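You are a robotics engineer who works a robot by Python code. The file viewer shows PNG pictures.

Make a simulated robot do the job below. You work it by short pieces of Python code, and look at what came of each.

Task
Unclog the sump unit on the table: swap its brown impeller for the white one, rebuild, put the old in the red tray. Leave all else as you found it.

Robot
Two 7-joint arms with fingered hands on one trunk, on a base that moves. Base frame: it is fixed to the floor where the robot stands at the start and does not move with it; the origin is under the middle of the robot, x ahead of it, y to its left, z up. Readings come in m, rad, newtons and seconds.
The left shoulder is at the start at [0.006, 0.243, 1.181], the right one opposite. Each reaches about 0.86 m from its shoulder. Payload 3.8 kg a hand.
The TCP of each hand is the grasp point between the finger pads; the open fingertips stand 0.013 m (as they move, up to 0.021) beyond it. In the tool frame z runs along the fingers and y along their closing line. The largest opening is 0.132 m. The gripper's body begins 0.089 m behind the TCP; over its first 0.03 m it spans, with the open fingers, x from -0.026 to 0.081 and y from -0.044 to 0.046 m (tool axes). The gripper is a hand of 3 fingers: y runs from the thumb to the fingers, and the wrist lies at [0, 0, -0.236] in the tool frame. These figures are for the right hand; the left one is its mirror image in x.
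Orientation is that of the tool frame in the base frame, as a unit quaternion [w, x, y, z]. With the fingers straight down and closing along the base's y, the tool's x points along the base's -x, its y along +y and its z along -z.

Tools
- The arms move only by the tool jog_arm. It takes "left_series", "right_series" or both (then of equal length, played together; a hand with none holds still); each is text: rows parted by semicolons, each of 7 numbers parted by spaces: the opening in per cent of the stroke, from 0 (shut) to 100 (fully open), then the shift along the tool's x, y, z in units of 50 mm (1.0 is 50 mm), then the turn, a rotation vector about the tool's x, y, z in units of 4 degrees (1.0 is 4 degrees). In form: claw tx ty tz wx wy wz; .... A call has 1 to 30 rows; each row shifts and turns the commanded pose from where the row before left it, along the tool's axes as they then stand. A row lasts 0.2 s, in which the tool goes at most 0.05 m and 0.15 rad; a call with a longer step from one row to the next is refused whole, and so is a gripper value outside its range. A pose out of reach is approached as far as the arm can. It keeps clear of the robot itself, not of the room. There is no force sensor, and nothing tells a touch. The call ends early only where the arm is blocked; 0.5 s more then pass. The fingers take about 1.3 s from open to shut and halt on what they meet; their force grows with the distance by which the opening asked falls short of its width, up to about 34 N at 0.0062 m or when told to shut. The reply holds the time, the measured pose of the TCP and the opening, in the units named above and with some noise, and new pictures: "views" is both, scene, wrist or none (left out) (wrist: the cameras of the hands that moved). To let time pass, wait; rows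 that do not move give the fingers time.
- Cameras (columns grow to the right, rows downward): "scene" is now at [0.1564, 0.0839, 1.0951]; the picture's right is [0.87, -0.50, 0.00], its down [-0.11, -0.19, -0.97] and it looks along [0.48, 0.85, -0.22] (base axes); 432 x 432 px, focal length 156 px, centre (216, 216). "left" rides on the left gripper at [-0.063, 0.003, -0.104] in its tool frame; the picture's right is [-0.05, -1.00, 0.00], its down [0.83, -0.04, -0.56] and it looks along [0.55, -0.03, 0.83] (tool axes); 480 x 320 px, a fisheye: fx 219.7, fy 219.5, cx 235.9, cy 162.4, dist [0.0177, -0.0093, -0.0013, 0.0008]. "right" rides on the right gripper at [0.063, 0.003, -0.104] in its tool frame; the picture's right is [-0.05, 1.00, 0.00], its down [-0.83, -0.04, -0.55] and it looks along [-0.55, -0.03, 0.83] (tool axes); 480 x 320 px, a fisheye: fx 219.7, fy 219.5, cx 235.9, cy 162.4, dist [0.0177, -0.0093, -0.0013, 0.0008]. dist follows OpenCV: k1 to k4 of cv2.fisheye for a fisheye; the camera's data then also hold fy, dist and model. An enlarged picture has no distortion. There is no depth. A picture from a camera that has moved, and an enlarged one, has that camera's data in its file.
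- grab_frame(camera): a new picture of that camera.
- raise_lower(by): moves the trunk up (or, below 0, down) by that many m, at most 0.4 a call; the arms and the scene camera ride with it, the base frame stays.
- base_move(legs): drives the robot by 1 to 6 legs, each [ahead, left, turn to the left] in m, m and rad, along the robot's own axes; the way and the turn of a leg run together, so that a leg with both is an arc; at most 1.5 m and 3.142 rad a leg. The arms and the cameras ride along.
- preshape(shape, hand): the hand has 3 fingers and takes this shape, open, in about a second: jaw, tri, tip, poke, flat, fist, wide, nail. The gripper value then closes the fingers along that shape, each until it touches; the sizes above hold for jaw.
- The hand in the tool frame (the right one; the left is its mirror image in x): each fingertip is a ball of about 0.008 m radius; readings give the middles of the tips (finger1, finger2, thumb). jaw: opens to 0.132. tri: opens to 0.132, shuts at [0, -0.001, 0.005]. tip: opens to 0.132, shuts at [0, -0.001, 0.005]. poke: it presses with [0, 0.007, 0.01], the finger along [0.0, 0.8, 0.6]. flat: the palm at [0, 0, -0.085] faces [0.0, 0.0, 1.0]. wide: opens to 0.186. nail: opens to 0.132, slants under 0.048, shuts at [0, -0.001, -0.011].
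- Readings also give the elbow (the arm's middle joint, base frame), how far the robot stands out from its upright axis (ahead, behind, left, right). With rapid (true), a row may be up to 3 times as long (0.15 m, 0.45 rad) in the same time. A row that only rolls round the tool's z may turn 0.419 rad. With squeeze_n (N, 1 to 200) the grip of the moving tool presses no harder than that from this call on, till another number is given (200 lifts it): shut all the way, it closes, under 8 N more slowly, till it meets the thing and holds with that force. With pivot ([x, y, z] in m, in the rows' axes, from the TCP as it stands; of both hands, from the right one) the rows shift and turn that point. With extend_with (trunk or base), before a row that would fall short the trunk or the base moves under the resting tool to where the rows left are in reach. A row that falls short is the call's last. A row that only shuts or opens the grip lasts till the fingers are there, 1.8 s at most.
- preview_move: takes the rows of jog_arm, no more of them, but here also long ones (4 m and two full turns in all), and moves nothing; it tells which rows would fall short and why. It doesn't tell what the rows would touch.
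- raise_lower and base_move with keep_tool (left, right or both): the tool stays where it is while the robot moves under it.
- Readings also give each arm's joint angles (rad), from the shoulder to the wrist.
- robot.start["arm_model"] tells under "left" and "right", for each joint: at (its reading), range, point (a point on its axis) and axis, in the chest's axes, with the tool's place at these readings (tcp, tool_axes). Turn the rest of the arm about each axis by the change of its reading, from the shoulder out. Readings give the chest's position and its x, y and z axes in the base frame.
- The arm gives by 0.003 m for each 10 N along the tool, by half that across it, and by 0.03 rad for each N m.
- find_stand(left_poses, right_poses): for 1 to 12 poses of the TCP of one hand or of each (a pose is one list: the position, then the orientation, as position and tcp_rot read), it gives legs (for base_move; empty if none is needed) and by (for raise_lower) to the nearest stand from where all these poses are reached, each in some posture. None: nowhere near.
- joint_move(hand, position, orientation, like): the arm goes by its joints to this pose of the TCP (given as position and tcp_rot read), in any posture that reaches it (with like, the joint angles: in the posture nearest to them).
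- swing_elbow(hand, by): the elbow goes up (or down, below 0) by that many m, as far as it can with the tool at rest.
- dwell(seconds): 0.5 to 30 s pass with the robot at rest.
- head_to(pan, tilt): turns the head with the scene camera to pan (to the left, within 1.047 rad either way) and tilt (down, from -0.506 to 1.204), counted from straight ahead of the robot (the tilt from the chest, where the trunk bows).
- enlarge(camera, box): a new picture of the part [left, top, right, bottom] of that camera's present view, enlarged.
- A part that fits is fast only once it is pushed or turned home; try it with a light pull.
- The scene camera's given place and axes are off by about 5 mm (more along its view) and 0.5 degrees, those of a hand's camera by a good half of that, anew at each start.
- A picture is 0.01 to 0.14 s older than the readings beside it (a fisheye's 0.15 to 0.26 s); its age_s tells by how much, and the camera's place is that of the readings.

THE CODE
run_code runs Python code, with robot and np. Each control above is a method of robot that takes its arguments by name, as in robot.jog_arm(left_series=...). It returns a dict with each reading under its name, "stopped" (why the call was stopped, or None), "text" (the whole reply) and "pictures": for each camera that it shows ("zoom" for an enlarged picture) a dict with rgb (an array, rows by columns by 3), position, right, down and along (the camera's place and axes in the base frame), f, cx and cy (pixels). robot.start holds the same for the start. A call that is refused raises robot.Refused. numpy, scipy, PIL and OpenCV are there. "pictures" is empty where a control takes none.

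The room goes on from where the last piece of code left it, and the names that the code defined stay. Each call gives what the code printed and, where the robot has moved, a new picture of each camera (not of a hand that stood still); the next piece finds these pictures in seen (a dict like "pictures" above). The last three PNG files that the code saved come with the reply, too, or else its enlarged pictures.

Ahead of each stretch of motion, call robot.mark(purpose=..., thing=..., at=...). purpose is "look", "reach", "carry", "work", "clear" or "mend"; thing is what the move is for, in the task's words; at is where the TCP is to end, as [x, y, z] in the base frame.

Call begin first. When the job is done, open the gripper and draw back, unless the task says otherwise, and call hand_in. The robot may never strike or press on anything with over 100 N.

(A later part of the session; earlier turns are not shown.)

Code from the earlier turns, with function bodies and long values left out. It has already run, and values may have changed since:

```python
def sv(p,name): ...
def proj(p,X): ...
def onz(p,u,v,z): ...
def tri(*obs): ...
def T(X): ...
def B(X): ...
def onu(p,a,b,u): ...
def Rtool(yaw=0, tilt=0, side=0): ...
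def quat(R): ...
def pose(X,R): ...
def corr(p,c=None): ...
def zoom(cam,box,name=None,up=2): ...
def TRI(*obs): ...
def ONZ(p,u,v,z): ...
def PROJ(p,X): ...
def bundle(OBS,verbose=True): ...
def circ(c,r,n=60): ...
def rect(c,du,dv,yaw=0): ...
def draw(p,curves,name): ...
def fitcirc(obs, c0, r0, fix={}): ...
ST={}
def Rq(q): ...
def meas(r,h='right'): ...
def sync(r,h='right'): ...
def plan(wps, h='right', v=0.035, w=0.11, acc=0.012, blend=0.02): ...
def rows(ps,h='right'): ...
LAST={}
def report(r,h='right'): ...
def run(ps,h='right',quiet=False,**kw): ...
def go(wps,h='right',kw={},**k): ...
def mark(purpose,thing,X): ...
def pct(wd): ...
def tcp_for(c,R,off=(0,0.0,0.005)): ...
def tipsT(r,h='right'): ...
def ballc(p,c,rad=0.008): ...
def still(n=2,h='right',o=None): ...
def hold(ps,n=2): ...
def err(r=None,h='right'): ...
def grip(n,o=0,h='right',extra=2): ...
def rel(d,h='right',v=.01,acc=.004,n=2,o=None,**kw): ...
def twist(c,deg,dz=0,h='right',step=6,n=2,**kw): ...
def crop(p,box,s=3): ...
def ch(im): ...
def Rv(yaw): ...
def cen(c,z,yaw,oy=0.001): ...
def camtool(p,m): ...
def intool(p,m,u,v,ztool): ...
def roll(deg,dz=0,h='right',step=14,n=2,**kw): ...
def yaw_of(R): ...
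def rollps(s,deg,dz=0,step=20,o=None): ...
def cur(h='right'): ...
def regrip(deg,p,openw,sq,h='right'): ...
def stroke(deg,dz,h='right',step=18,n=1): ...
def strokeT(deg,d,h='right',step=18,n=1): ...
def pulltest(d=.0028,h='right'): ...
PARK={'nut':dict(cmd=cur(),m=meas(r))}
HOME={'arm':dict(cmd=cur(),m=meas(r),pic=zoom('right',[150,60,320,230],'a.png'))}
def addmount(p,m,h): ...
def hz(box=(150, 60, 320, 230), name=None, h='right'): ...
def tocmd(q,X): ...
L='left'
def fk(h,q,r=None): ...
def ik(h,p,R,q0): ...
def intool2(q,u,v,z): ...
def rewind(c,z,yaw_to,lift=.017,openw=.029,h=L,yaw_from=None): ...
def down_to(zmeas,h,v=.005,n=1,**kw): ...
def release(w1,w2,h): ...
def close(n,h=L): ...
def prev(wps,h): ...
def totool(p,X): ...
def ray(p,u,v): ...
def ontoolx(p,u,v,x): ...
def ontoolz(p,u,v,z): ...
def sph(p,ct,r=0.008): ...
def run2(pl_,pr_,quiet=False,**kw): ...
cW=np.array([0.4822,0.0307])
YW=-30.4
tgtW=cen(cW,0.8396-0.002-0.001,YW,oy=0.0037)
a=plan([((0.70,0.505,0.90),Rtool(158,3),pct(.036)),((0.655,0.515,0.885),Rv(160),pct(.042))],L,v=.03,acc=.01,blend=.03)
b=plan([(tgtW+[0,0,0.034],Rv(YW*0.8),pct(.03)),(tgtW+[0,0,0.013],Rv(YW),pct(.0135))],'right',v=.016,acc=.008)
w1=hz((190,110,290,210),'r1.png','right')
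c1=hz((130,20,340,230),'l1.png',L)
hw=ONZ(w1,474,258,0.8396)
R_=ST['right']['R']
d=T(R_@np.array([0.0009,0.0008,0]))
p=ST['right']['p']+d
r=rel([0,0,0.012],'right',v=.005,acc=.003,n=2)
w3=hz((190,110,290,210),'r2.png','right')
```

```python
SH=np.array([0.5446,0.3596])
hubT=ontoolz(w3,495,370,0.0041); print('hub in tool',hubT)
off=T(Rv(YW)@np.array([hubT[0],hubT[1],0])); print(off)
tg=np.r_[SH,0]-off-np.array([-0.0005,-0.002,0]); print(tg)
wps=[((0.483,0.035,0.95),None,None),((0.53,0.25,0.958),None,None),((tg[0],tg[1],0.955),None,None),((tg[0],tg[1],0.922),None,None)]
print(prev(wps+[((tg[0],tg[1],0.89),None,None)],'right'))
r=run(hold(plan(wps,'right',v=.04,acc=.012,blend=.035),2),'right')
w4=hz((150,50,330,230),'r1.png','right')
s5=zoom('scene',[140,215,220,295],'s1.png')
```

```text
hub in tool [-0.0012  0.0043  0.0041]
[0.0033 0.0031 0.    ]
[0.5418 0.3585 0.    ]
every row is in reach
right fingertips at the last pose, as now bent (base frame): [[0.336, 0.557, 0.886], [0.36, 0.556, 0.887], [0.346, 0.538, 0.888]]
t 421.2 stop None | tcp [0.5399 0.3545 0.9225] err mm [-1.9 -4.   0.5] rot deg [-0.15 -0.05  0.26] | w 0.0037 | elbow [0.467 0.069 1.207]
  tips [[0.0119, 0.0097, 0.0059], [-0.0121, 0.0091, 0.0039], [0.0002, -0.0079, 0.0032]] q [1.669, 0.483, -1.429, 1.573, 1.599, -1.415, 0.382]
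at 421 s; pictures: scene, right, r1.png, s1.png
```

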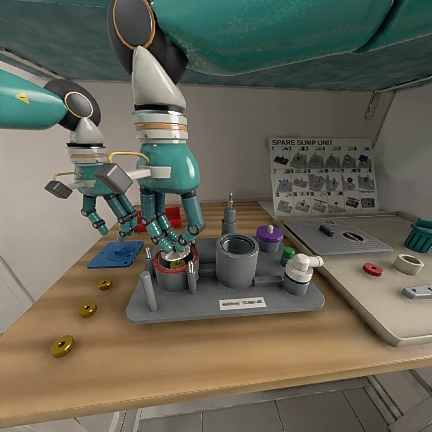

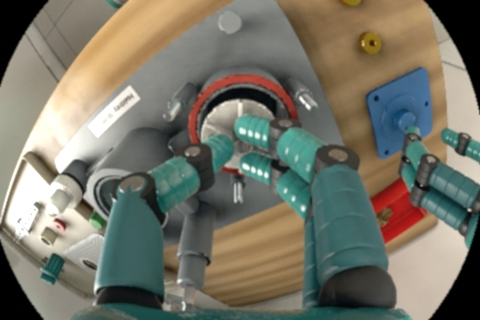

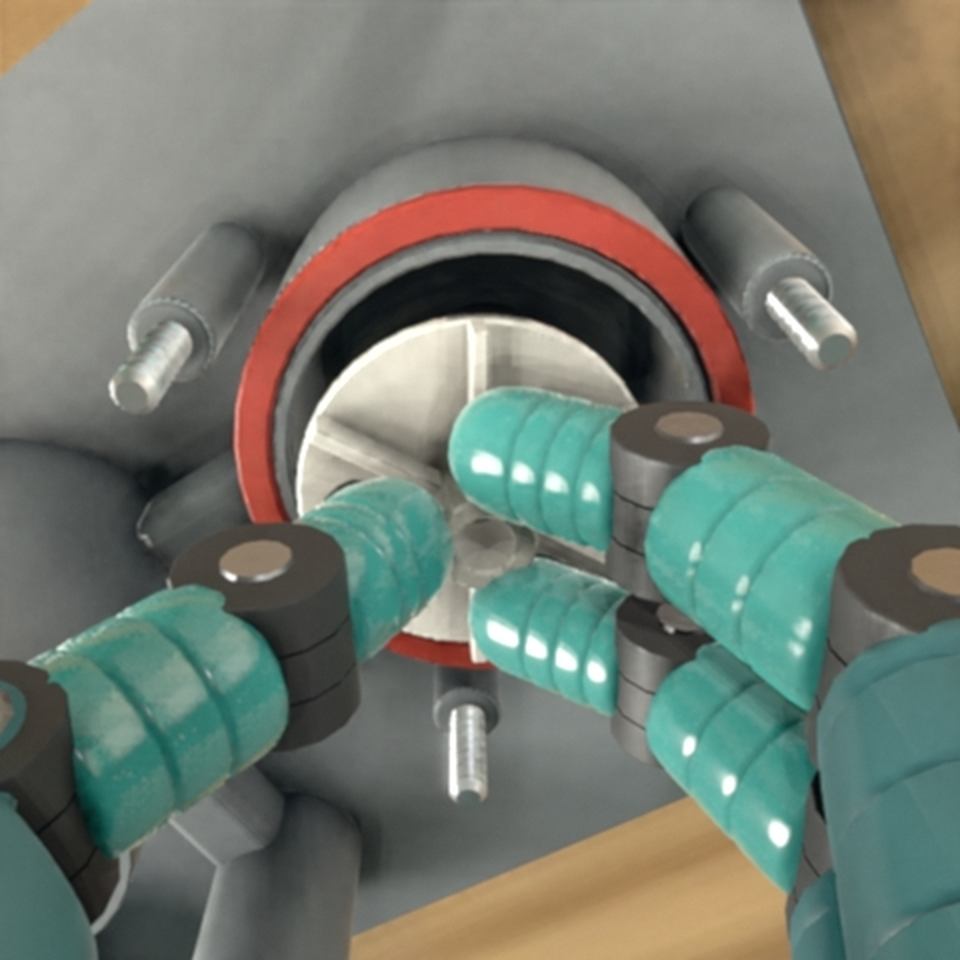

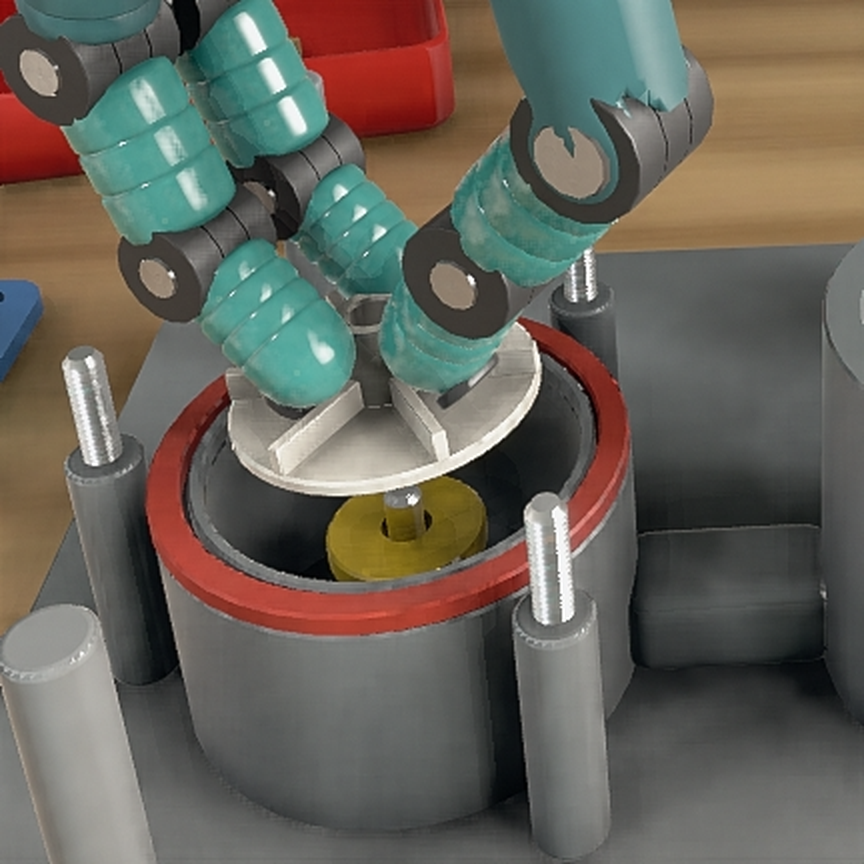

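```python
ring=fitcirc([(w4,[(235,432),(490,185),(751,395),(282,290),(645,226),(465,665),(360,217)])],[.544,.36,.892],.0376,{2:.892}); print('ring',ring)
disc=fitcirc([(w4,[(297,470),(475,315),(628,394),(341,368),(455,642),(560,333)])],[.544,.36,.905],.024,{3:.024}); print('disc',disc)
disc2=fitcirc([(w4,[(297,470),(475,315),(628,394),(341,368),(455,642),(560,333)]),(s5,[(230,430),(340,484),(450,460),(541,368),(265,470)])],[.544,.36,.905],.024); print('disc2',disc2)
ring2=fitcirc([(w4,[(235,432),(490,185),(751,395),(282,290),(645,226),(465,665),(360,217)]),(s5,[(147,510),(350,615),(631,425),(560,328),(220,590),(190,412)])],[.544,.36,.892],.0376); print('ring2',ring2)
print('studs',ONZ(w4,130,394,.912),ONZ(w4,468,797,.912),ONZ(w4,835,349,.912))
print('hub',TRI((w4,487,545),(s5,373,310)))
draw(w4,[circ(ring[0][:3],ring[0][3]),circ(disc2[0][:3],disc2[0][3])],'r2.png')
draw(s5,[circ(ring2[0][:3],ring2[0][3]),circ(disc2[0][:3],disc2[0][3]),circ([*SH,.8817],.003)],'s2.png')
```

```text
ring (array([0.5446, 0.3591, 0.892 , 0.0378]), 1.5)
disc (array([0.5415, 0.3577, 0.9073, 0.024 ]), 1.6)
disc2 (array([0.5412, 0.3584, 0.9071, 0.0239]), 5.6)
ring2 (array([0.5446, 0.3593, 0.8919, 0.0378]), 2.4)
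studs [0.5052 0.3314 0.912 ] [0.5837 0.3294 0.912 ] [0.5466 0.4047 0.912 ]
hub (array([0.5419, 0.3594, 0.9202]), [0.0009, 0.0009])
at 421 s; pictures: r2.png, s2.png
```

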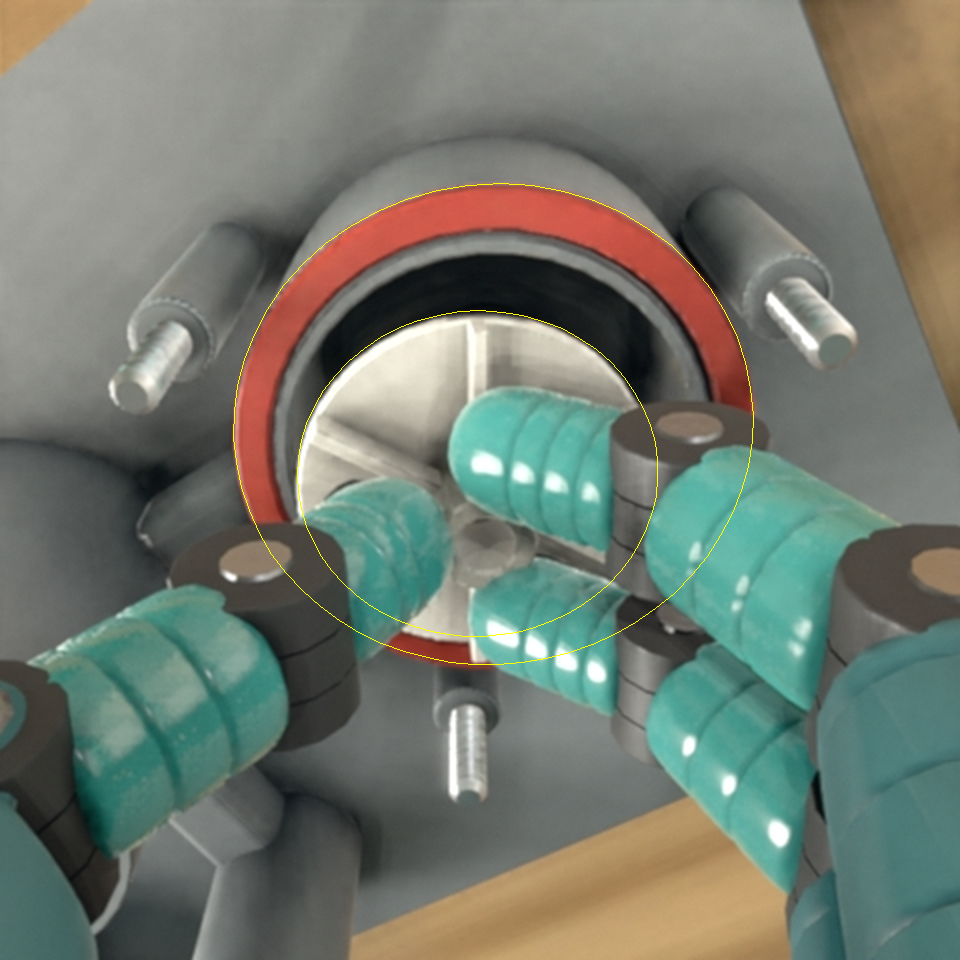

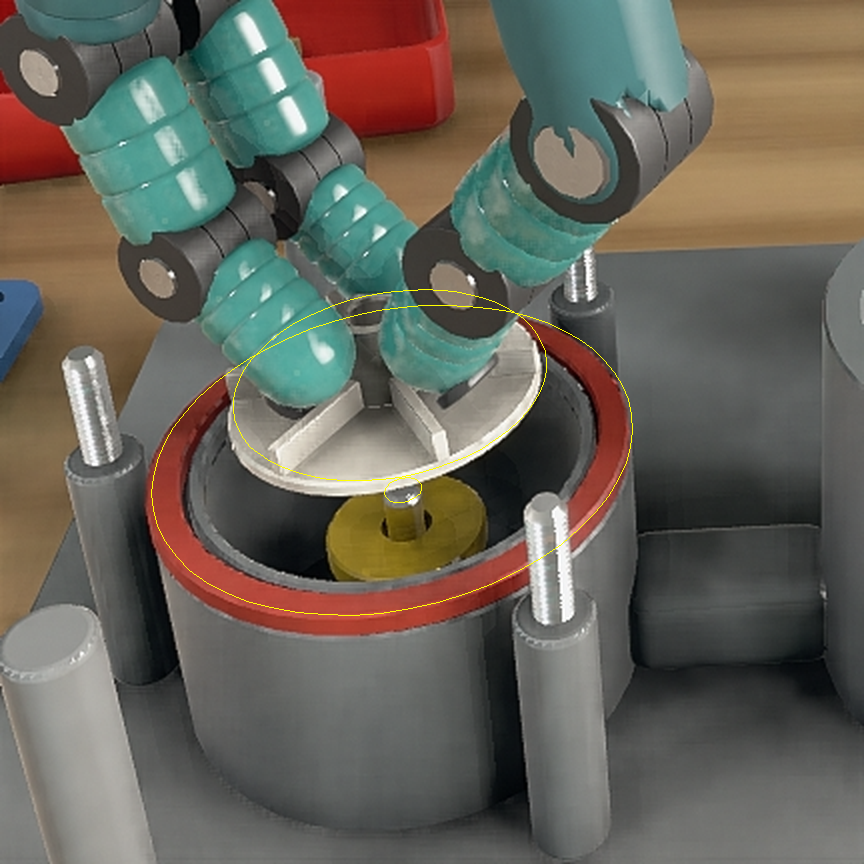

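```python
r=rel([0.0024,0.0012,-0.0175],'right',v=.008,acc=.004,n=2)
w5=hz((160,60,320,220),'r1.png','right')
s6=zoom('scene',[148,228,208,288],'s1.png')
```

```text
t 422.5 stop None | tcp [0.5437 0.3571 0.9056] err mm [-0.5 -2.6  1.1] rot deg [-0.15 -0.05  0.26] | w 0.0037 | elbow [0.468 0.071 1.195]
  tips [[0.0119, 0.0097, 0.0059], [-0.0121, 0.0091, 0.0039], [0.0002, -0.0079, 0.0032]] q [1.641, 0.468, -1.445, 1.55, 1.573, -1.395, 0.372]
at 423 s; pictures: scene, right, r1.png, s1.png
```

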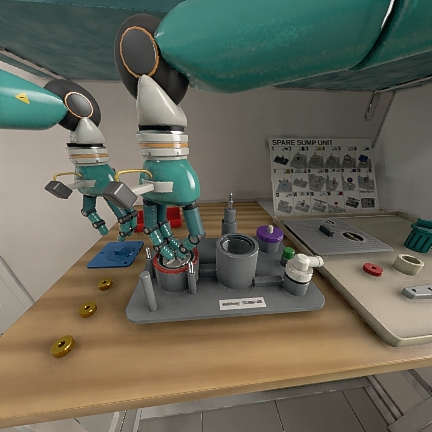

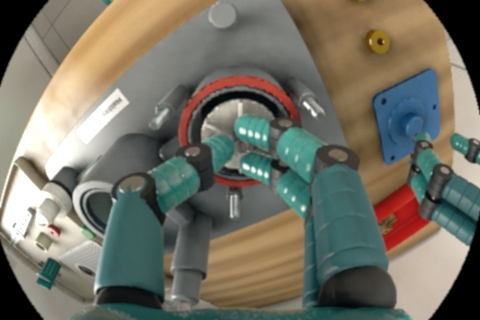

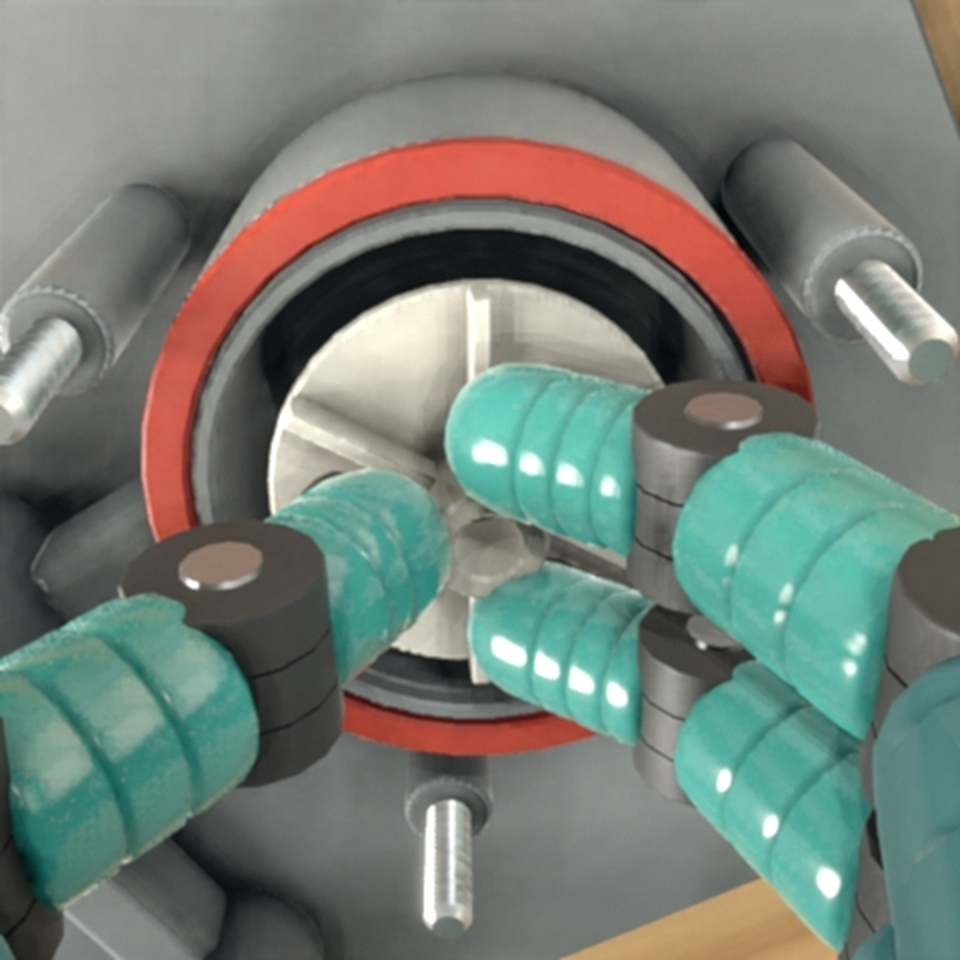

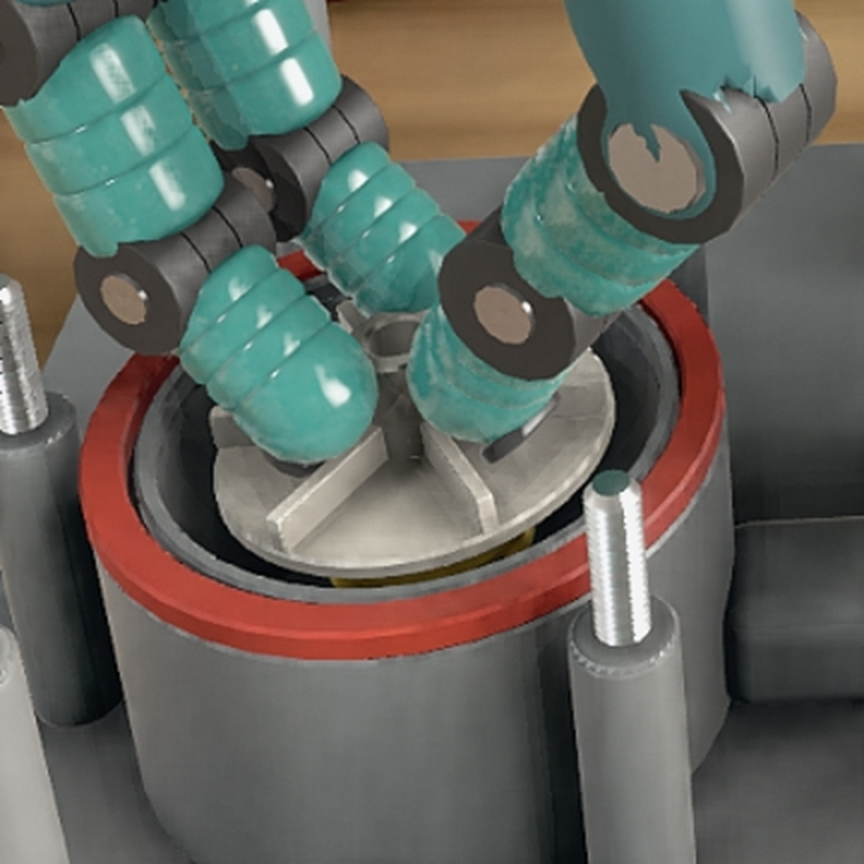

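```python
rw=[(142,450),(480,138),(812,392),(200,280),(690,210),(470,755),(330,175),(590,738)]
rs=[(80,490),(330,636),(724,385),(670,282),(130,358),(170,608),(560,558)]
dw=[(268,475),(480,279),(660,380),(330,338),(440,658),(580,302)]
ds=[(213,475),(350,569),(614,400),(520,515),(260,548)]
for nm,a,b,c0,r0 in [('ring',rw,rs,[.544,.36,.892],.0378),('disc',dw,ds,[.544,.36,.889],.024)]:
    print(nm,fitcirc([(w5,a)],c0,r0,{3:r0}),fitcirc([(s6,b)],c0,r0,{3:r0}),fitcirc([(w5,a),(s6,b)],c0,r0))
    print('  fixed z',fitcirc([(w5,a)],c0,r0,{2:c0[2]}),fitcirc([(s6,b)],c0,r0,{2:c0[2]}))
```

```text
ring (array([0.5452, 0.3607, 0.8929, 0.0378]), 2.0) (array([0.5452, 0.3606, 0.8916, 0.0378]), 7.4) (array([0.5456, 0.3605, 0.8915, 0.038 ]), 5.6)
  fixed z (array([0.5456, 0.3605, 0.892 , 0.0381]), 2.0) (array([0.5447, 0.3605, 0.892 , 0.0377]), 7.4)
disc (array([0.5453, 0.3605, 0.8905, 0.024 ]), 1.7) (array([0.5446, 0.3601, 0.8883, 0.024 ]), 5.8) (array([0.5463, 0.36  , 0.8875, 0.0244]), 4.9)
  fixed z (array([0.546 , 0.3601, 0.889 , 0.0243]), 1.7) (array([0.5438, 0.3599, 0.889 , 0.0239]), 5.8)
at 423 s; pictures: none, as the robot has not moved
```

```python
mark('work','white impeller',[0.5437,0.3571,0.894])
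r=rel([0,0.0001,-0.0075],'right',v=.003,acc=.002,n=2)
w6=hz((160,60,320,220),'r1.png','right')
r=rel([0,0,-0.0055],'right',v=.002,acc=.002,n=2)
w7=hz((160,60,320,220),'r2.png','right')
s7=zoom('scene',[148,228,208,288],'s1.png')
```

```text
t 423.8 stop None | tcp [0.5432 0.358  0.8975] err mm [-1.  -1.8  0.5] rot deg [-0.1   0.05  0.26] | w 0.0037 | elbow [0.469 0.072 1.189]
  tips [[0.0119, 0.0097, 0.0059], [-0.0121, 0.0091, 0.0039], [0.0002, -0.0079, 0.0032]] q [1.63, 0.459, -1.452, 1.541, 1.562, -1.388, 0.372]
t 425.1 stop None | tcp [0.5429 0.357  0.895 ] err mm [-1.3 -2.8  3.5] rot deg [0.   0.   0.26] | w 0.0026 | elbow [0.465 0.076 1.188]
  tips [[0.012, 0.0083, 0.0038], [-0.0116, 0.0099, 0.0032], [-0.0001, -0.0081, 0.0034]] q [1.623, 0.457, -1.456, 1.539, 1.555, -1.381, 0.37]
at 425 s; pictures: scene, right, r1.png, r2.png, s1.png
```

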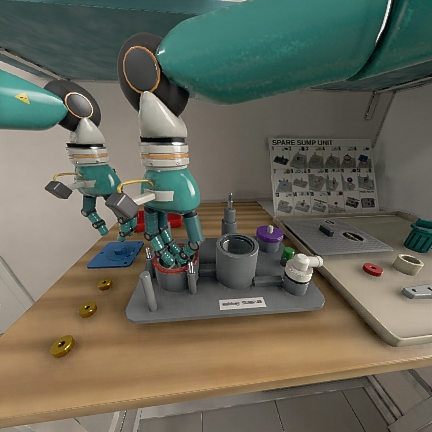

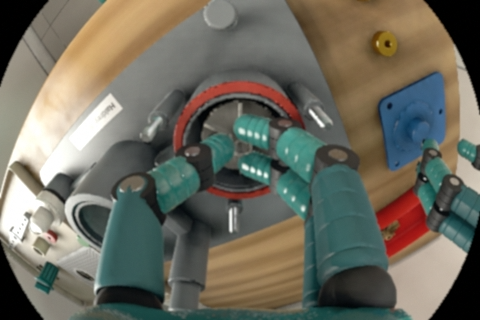

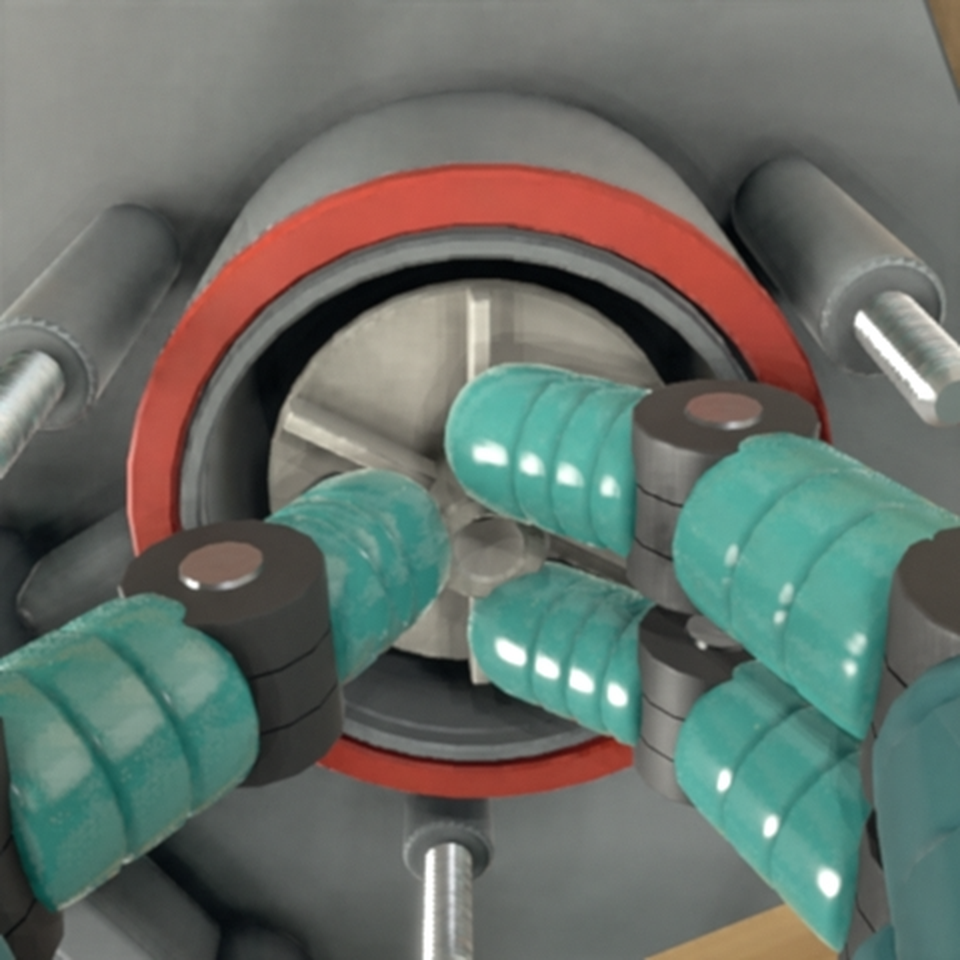

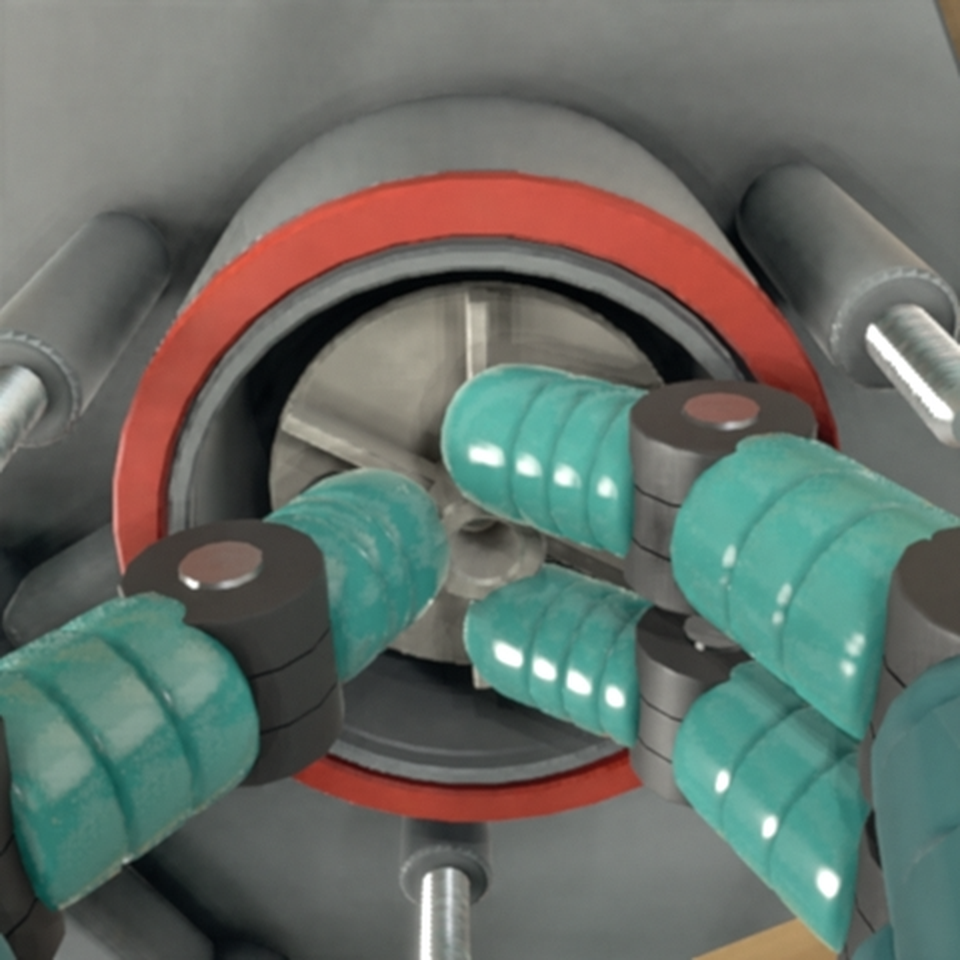

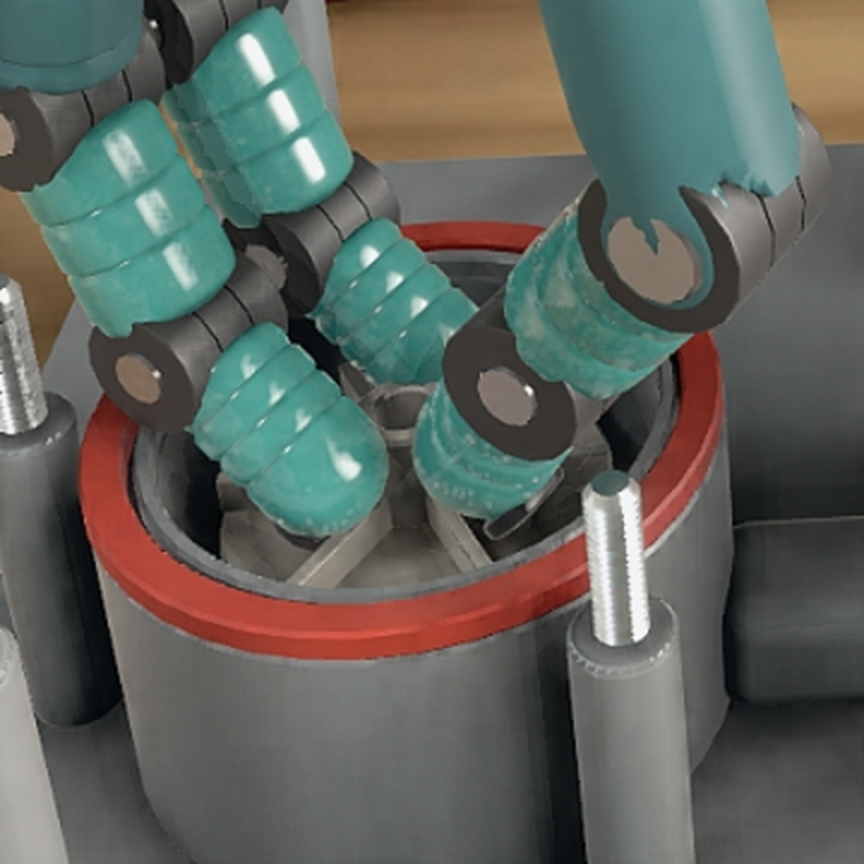

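```python
mark('clear','white impeller',[0.5437,0.357,0.94])
s=cur('right'); run([(s[0]+[0,0,.0012],s[1],pct(.007)),(s[0]+[0,0,.0018],s[1],pct(.012)),(s[0]+[0,0,.0018],s[1],pct(.012))],'right')
r=run(hold(plan([(ST['right']['p']+[0,0,.016],None,pct(.0125)),((0.5442,0.3597,0.94),None,pct(.024))],'right',v=.014,acc=.004),2),'right')
w8=hz((160,40,320,200),'r1.png','right')
s8=zoom('scene',[148,228,208,288],'s1.png')
```

```text
t 426.6 stop None | tcp [0.5423 0.3564 0.8944] err mm [-1.9 -3.4  1.1] rot deg [-0.15 -0.05  0.26] | w 0.0124 | elbow [0.465 0.076 1.188]
  tips [[0.0122, 0.0139, 0.0043], [-0.0122, 0.0146, 0.0047], [0.0005, -0.0149, 0.0045]] q [1.625, 0.459, -1.454, 1.541, 1.555, -1.382, 0.37]
t 428.6 stop None | tcp [0.5428 0.3571 0.9401] err mm [-1.4 -2.6  0.1] rot deg [-0.05 -0.1   0.26] | w 0.0228 | elbow [0.467 0.071 1.214]
  tips [[0.0121, 0.0202, 0.0049], [-0.0116, 0.0193, 0.0064], [0.0009, -0.0215, 0.0042]] q [1.702, 0.492, -1.415, 1.566, 1.63, -1.436, 0.374]
at 429 s; pictures: scene, right, r1.png, s1.png
```

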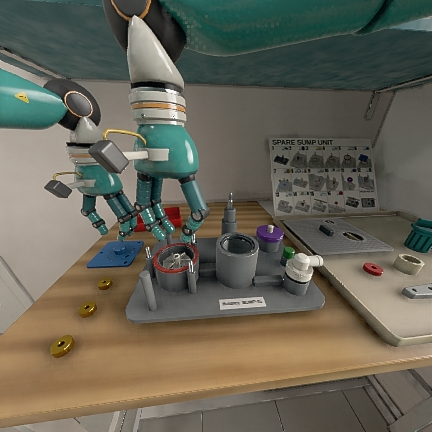

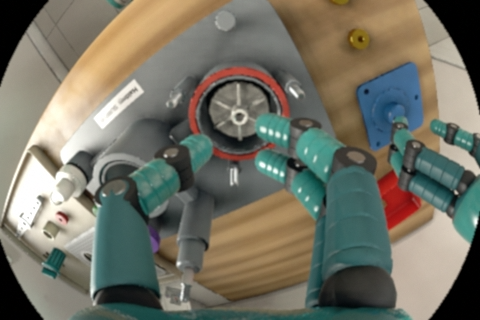

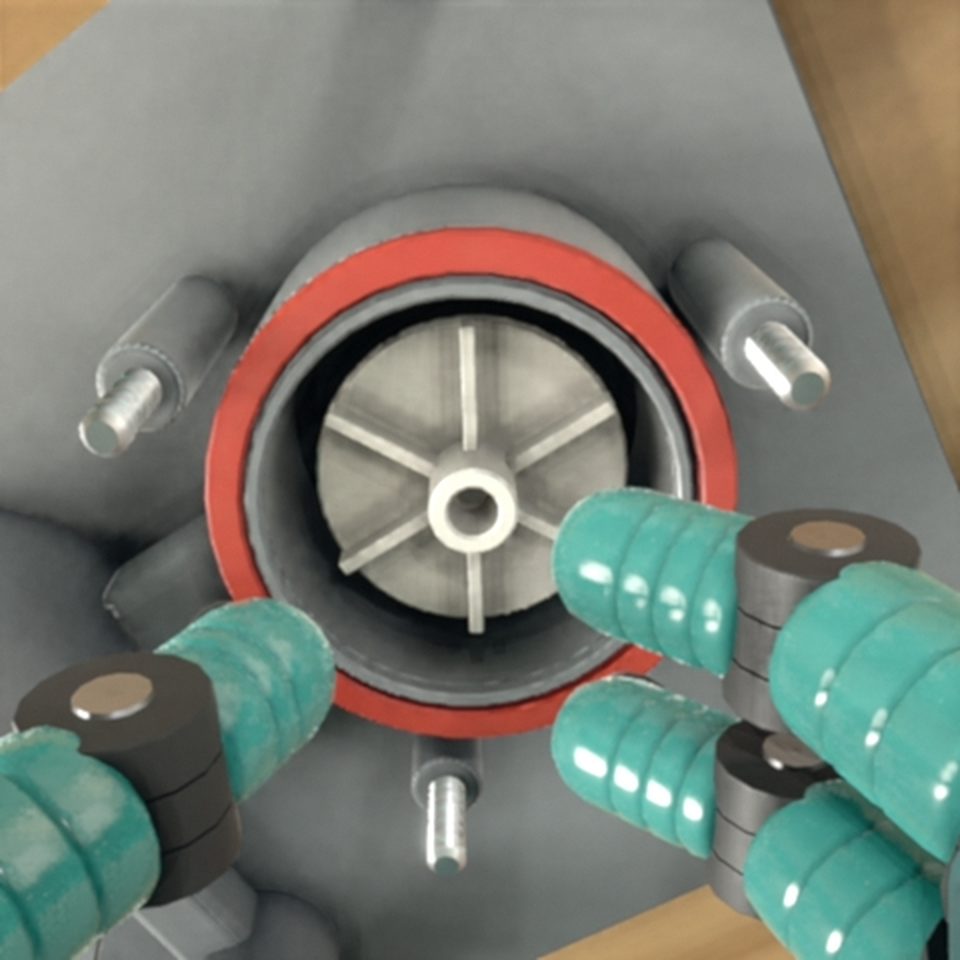

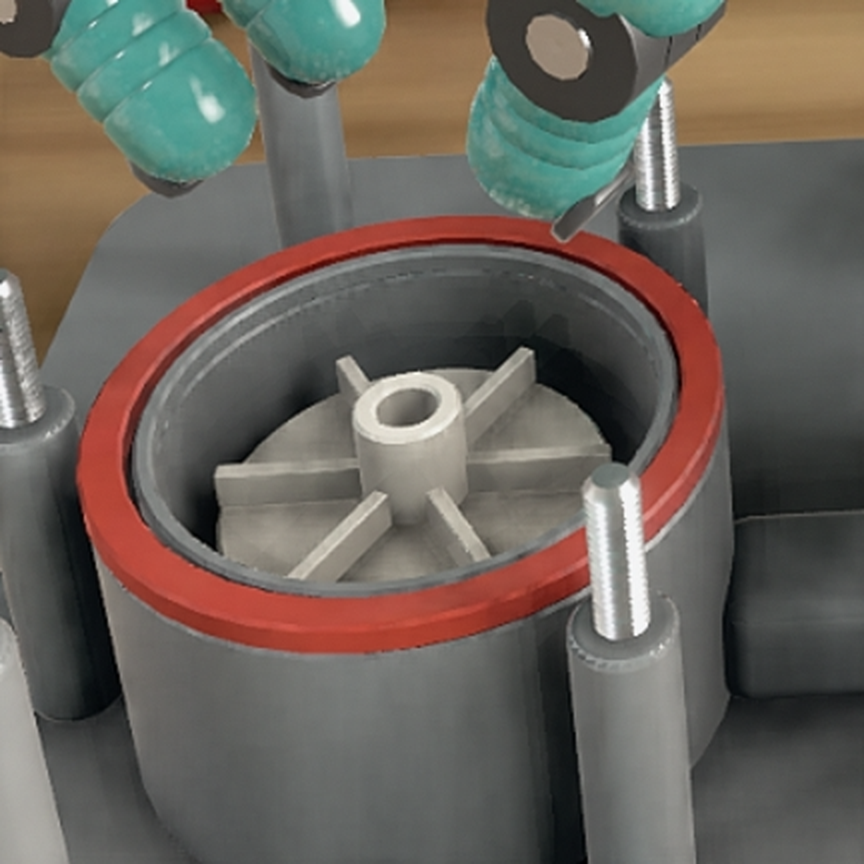

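```python
print('white hub top',TRI((w8,473,510),(s8,407,406)))
kn=ONZ(c1,484,531,0.8395); print('knob',kn,tocmd(c1,kn),PARK['cover']['m'][0],PARK['mesh']['cmd'][0],PARK['mesh']['m'][0],HOME['cover'].keys() if isinstance(HOME['cover'],dict) else type(HOME['cover']))
print({k:(list(v.keys()) if isinstance(v,dict) else type(v)) for k,v in HOME.items()})
```

```text
white hub top (array([0.545 , 0.3604, 0.8899]), [0.0001, 0.0001])
knob [0.6541 0.5137 0.8395] [0.6556 0.5137 0.8396] [0.6539 0.5157 0.8415] [ 0.675  -0.04    0.8452] [ 0.6746 -0.0426  0.8509] dict_keys(['cmd', 'm', 'pic'])
{'arm': ['cmd', 'm', 'pic'], 'spacer': ['cmd', 'm', 'pic'], 'teal': ['cmd', 'm', 'pic'], 'teal_free': ['cmd', 'm'], 'meshscene': ['position', 'right', 'down', 'along', 'f', 'cx', 'cy', 'age_s', 'rgb', 'cam'], 'meshwide': ['position', 'right', 'down', 'along', 'f', 'cx', 'cy', 'age_s', 'rgb', 'cam', 'raw', 'm', 'cmd'], 'mesh': ['cmd', 'm', 'pic', 'wide'], 'cover_above': ['position', 'right', 'down', 'along', 'f', 'cx', 'cy', 'age_s', 'rgb', 'cam', 'raw', 'm', 'cmd'], 'cover': ['cmd', 'm', 'pic'], 'cover6': ['cmd', 'm', 'pic'], 'cover46': ['cmd', 'm', 'pic'], 'imp': ['cmd', 'm', 'pic']}
at 429 s; pictures: none, as the robot has not moved
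```

```python
pc=np.array([0.6553,0.5148,0.8410])
mark('reach','blue cover',pc)
a=plan([(pc+[0,0,.015],None,None),(pc,None,None)],L,v=.008,acc=.004)
b=plan([((0.535,0.31,0.955),Rv(-25),pct(.028)),((0.54,0.15,0.955),Rv(-10),pct(.032)),((0.66,-0.03,0.93),Rv(0),pct(.036)),((0.675,-0.04,0.895),Rv(0),pct(.036))],'right',v=.045,acc=.014,blend=.04)
print(len(a),len(b))
a=[cur(L)]*(max(0,len(b)-len(a)))+a
r=run2(hold(a,1),hold(b,1))
r=close(14,L); report(r,L)
c2=hz((130,20,340,230),'l1.png',L)
from PIL import Image
Image.fromarray(np.hstack([HOME['cover']['pic']['rgb'],c2['rgb']])).save('cmp.png')
print(HOME['cover']['cmd'][0],HOME['cover']['m'][0],HOME['cover6']['cmd'][0],HOME['cover6']['m'][0],HOME['cover46']['cmd'][0],HOME['cover46']['m'][0])
```

```text
7 14
t 431.9 stop None | tcp [0.6555 0.5142 0.8419] err mm [ 0.2 -0.6  0.9] rot deg [-0.09 -0.21  0.29] | w 0.0394 | elbow [0.419 0.7   1.109]
  tips [[-0.0119, 0.0286, 0.0056], [0.0118, 0.0281, 0.0061], [0.0003, -0.0302, 0.0048]] q [1.23, 0.754, -1.094, 1.318, -1.822, 1.491, 1.997]
t 431.9 stop None | tcp [ 0.6754 -0.0412  0.8965] err mm [ 0.4 -1.2  1.5] rot deg [-0.06  0.25  0.05] | w 0.0328 | elbow [ 0.395 -0.121  1.191]
  tips [[0.0122, 0.0248, 0.0067], [-0.0121, 0.0253, 0.0061], [0.0008, -0.0259, 0.0039]] q [1.414, 1.084, -1.403, 1.171, 1.684, -1.361, -1.196]
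t 433.2 stop None | tcp [0.6554 0.5143 0.8417] err mm [ 0.1 -0.5  0.7] rot deg [-0.19 -0.17  0.29] | w 0.0216 | elbow [0.422 0.703 1.107]
  tips [[-0.0122, 0.019, 0.003], [0.0119, 0.0175, 0.005], [-0.0004, -0.0162, 0.0034]] q [1.23, 0.756, -1.094, 1.318, -1.822, 1.489, 1.997]
[0.5444 0.3597 0.9121] [0.5449 0.3601 0.9137] [0.5444 0.3597 0.9181] [0.5446 0.36   0.9195] [0.5444 0.3592 0.9581] [0.5448 0.3593 0.9574]
at 433 s; pictures: scene, right, left, l1.png, cmp.png
```

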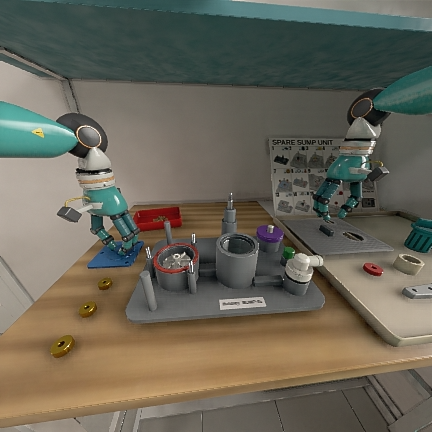

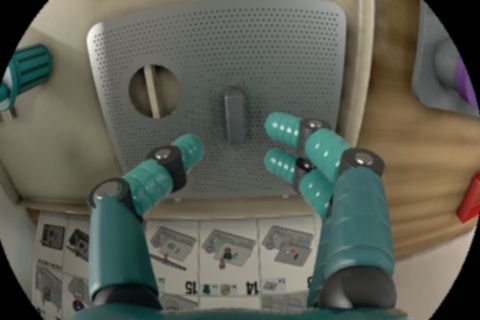

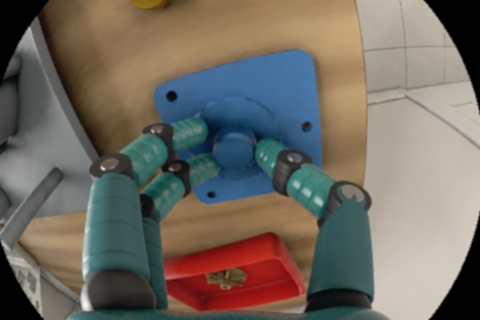

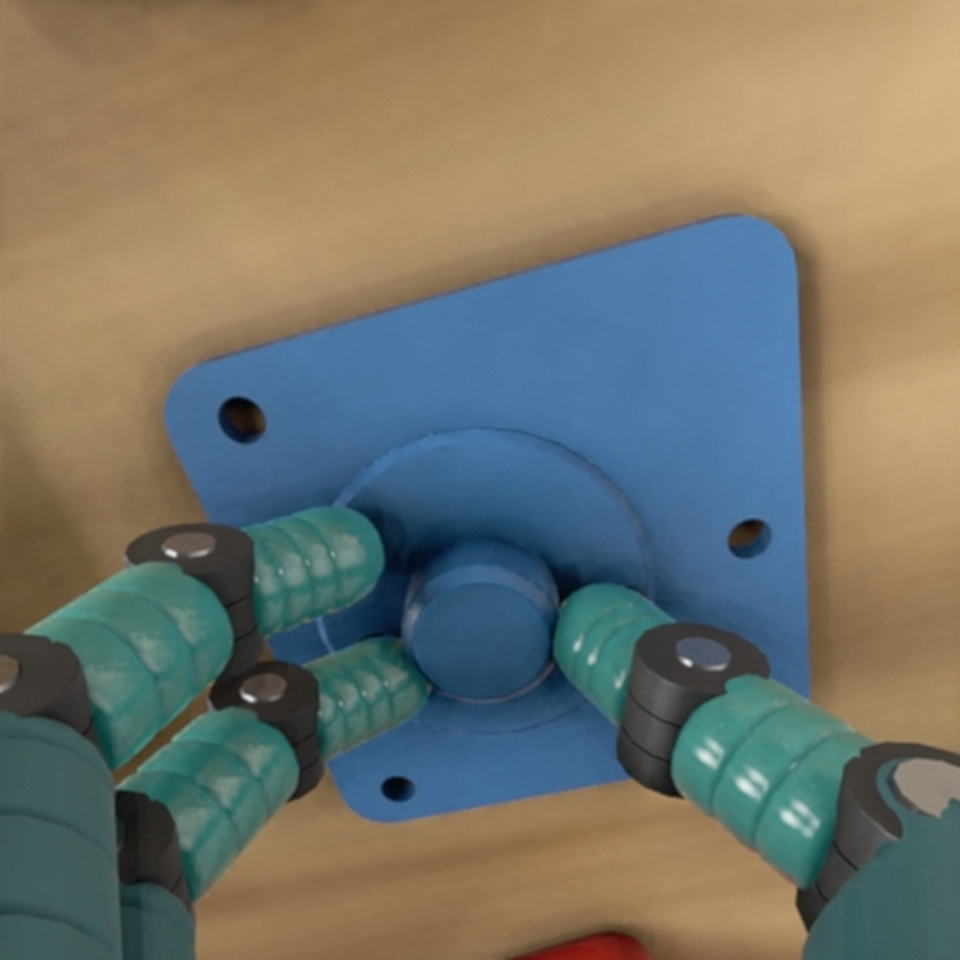

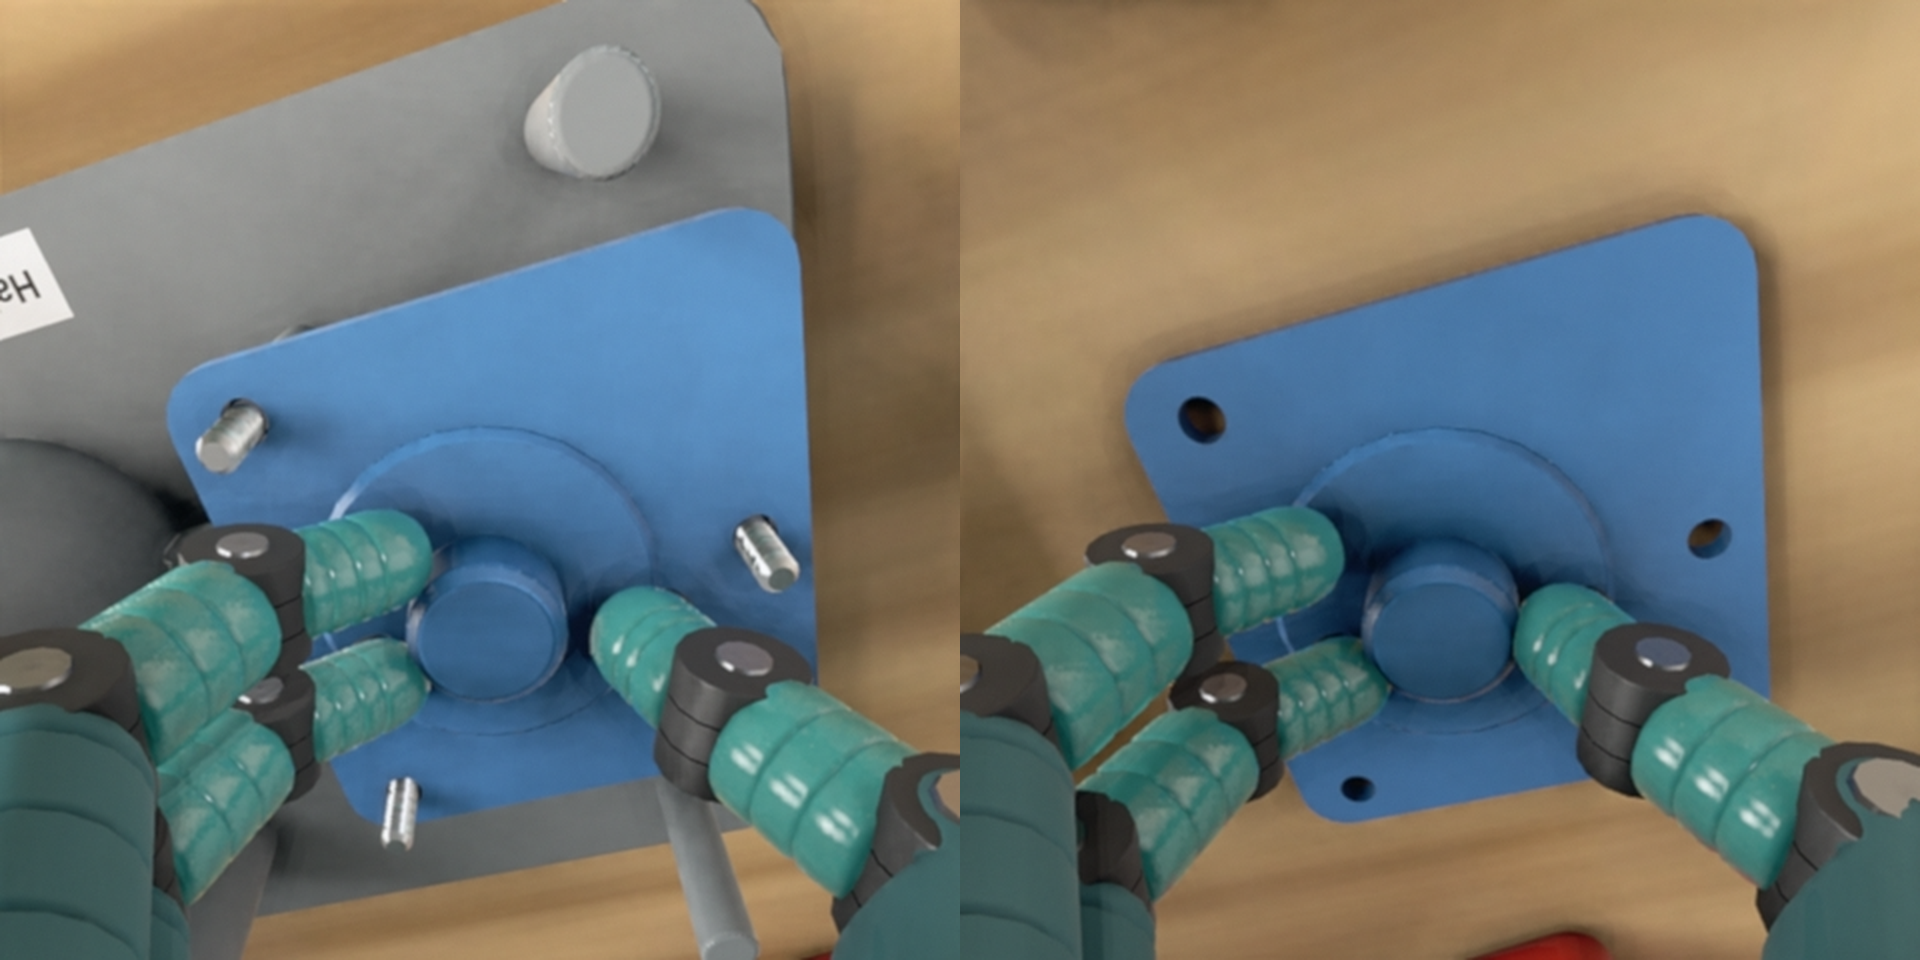

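```python
r=robot.dwell(seconds=0.5); LAST['r']=r; report(r,L)
c2=hz((130,20,340,230),'l1.png',L)
s9=zoom('scene',[85,215,155,285],'s1.png')
```

```text
t 433.7 stop None | tcp [0.6553 0.5142 0.8414] err mm [ 0.  -0.6  0.4] rot deg [-0.19 -0.17  0.4 ] | w 0.0211 | elbow [0.419 0.703 1.109]
  tips [[-0.0123, 0.0184, 0.0025], [0.0119, 0.0175, 0.005], [-0.0004, -0.0162, 0.0034]] q [1.229, 0.756, -1.094, 1.318, -1.82, 1.489, 1.997]
at 434 s; pictures: scene, l1.png, s1.png
```

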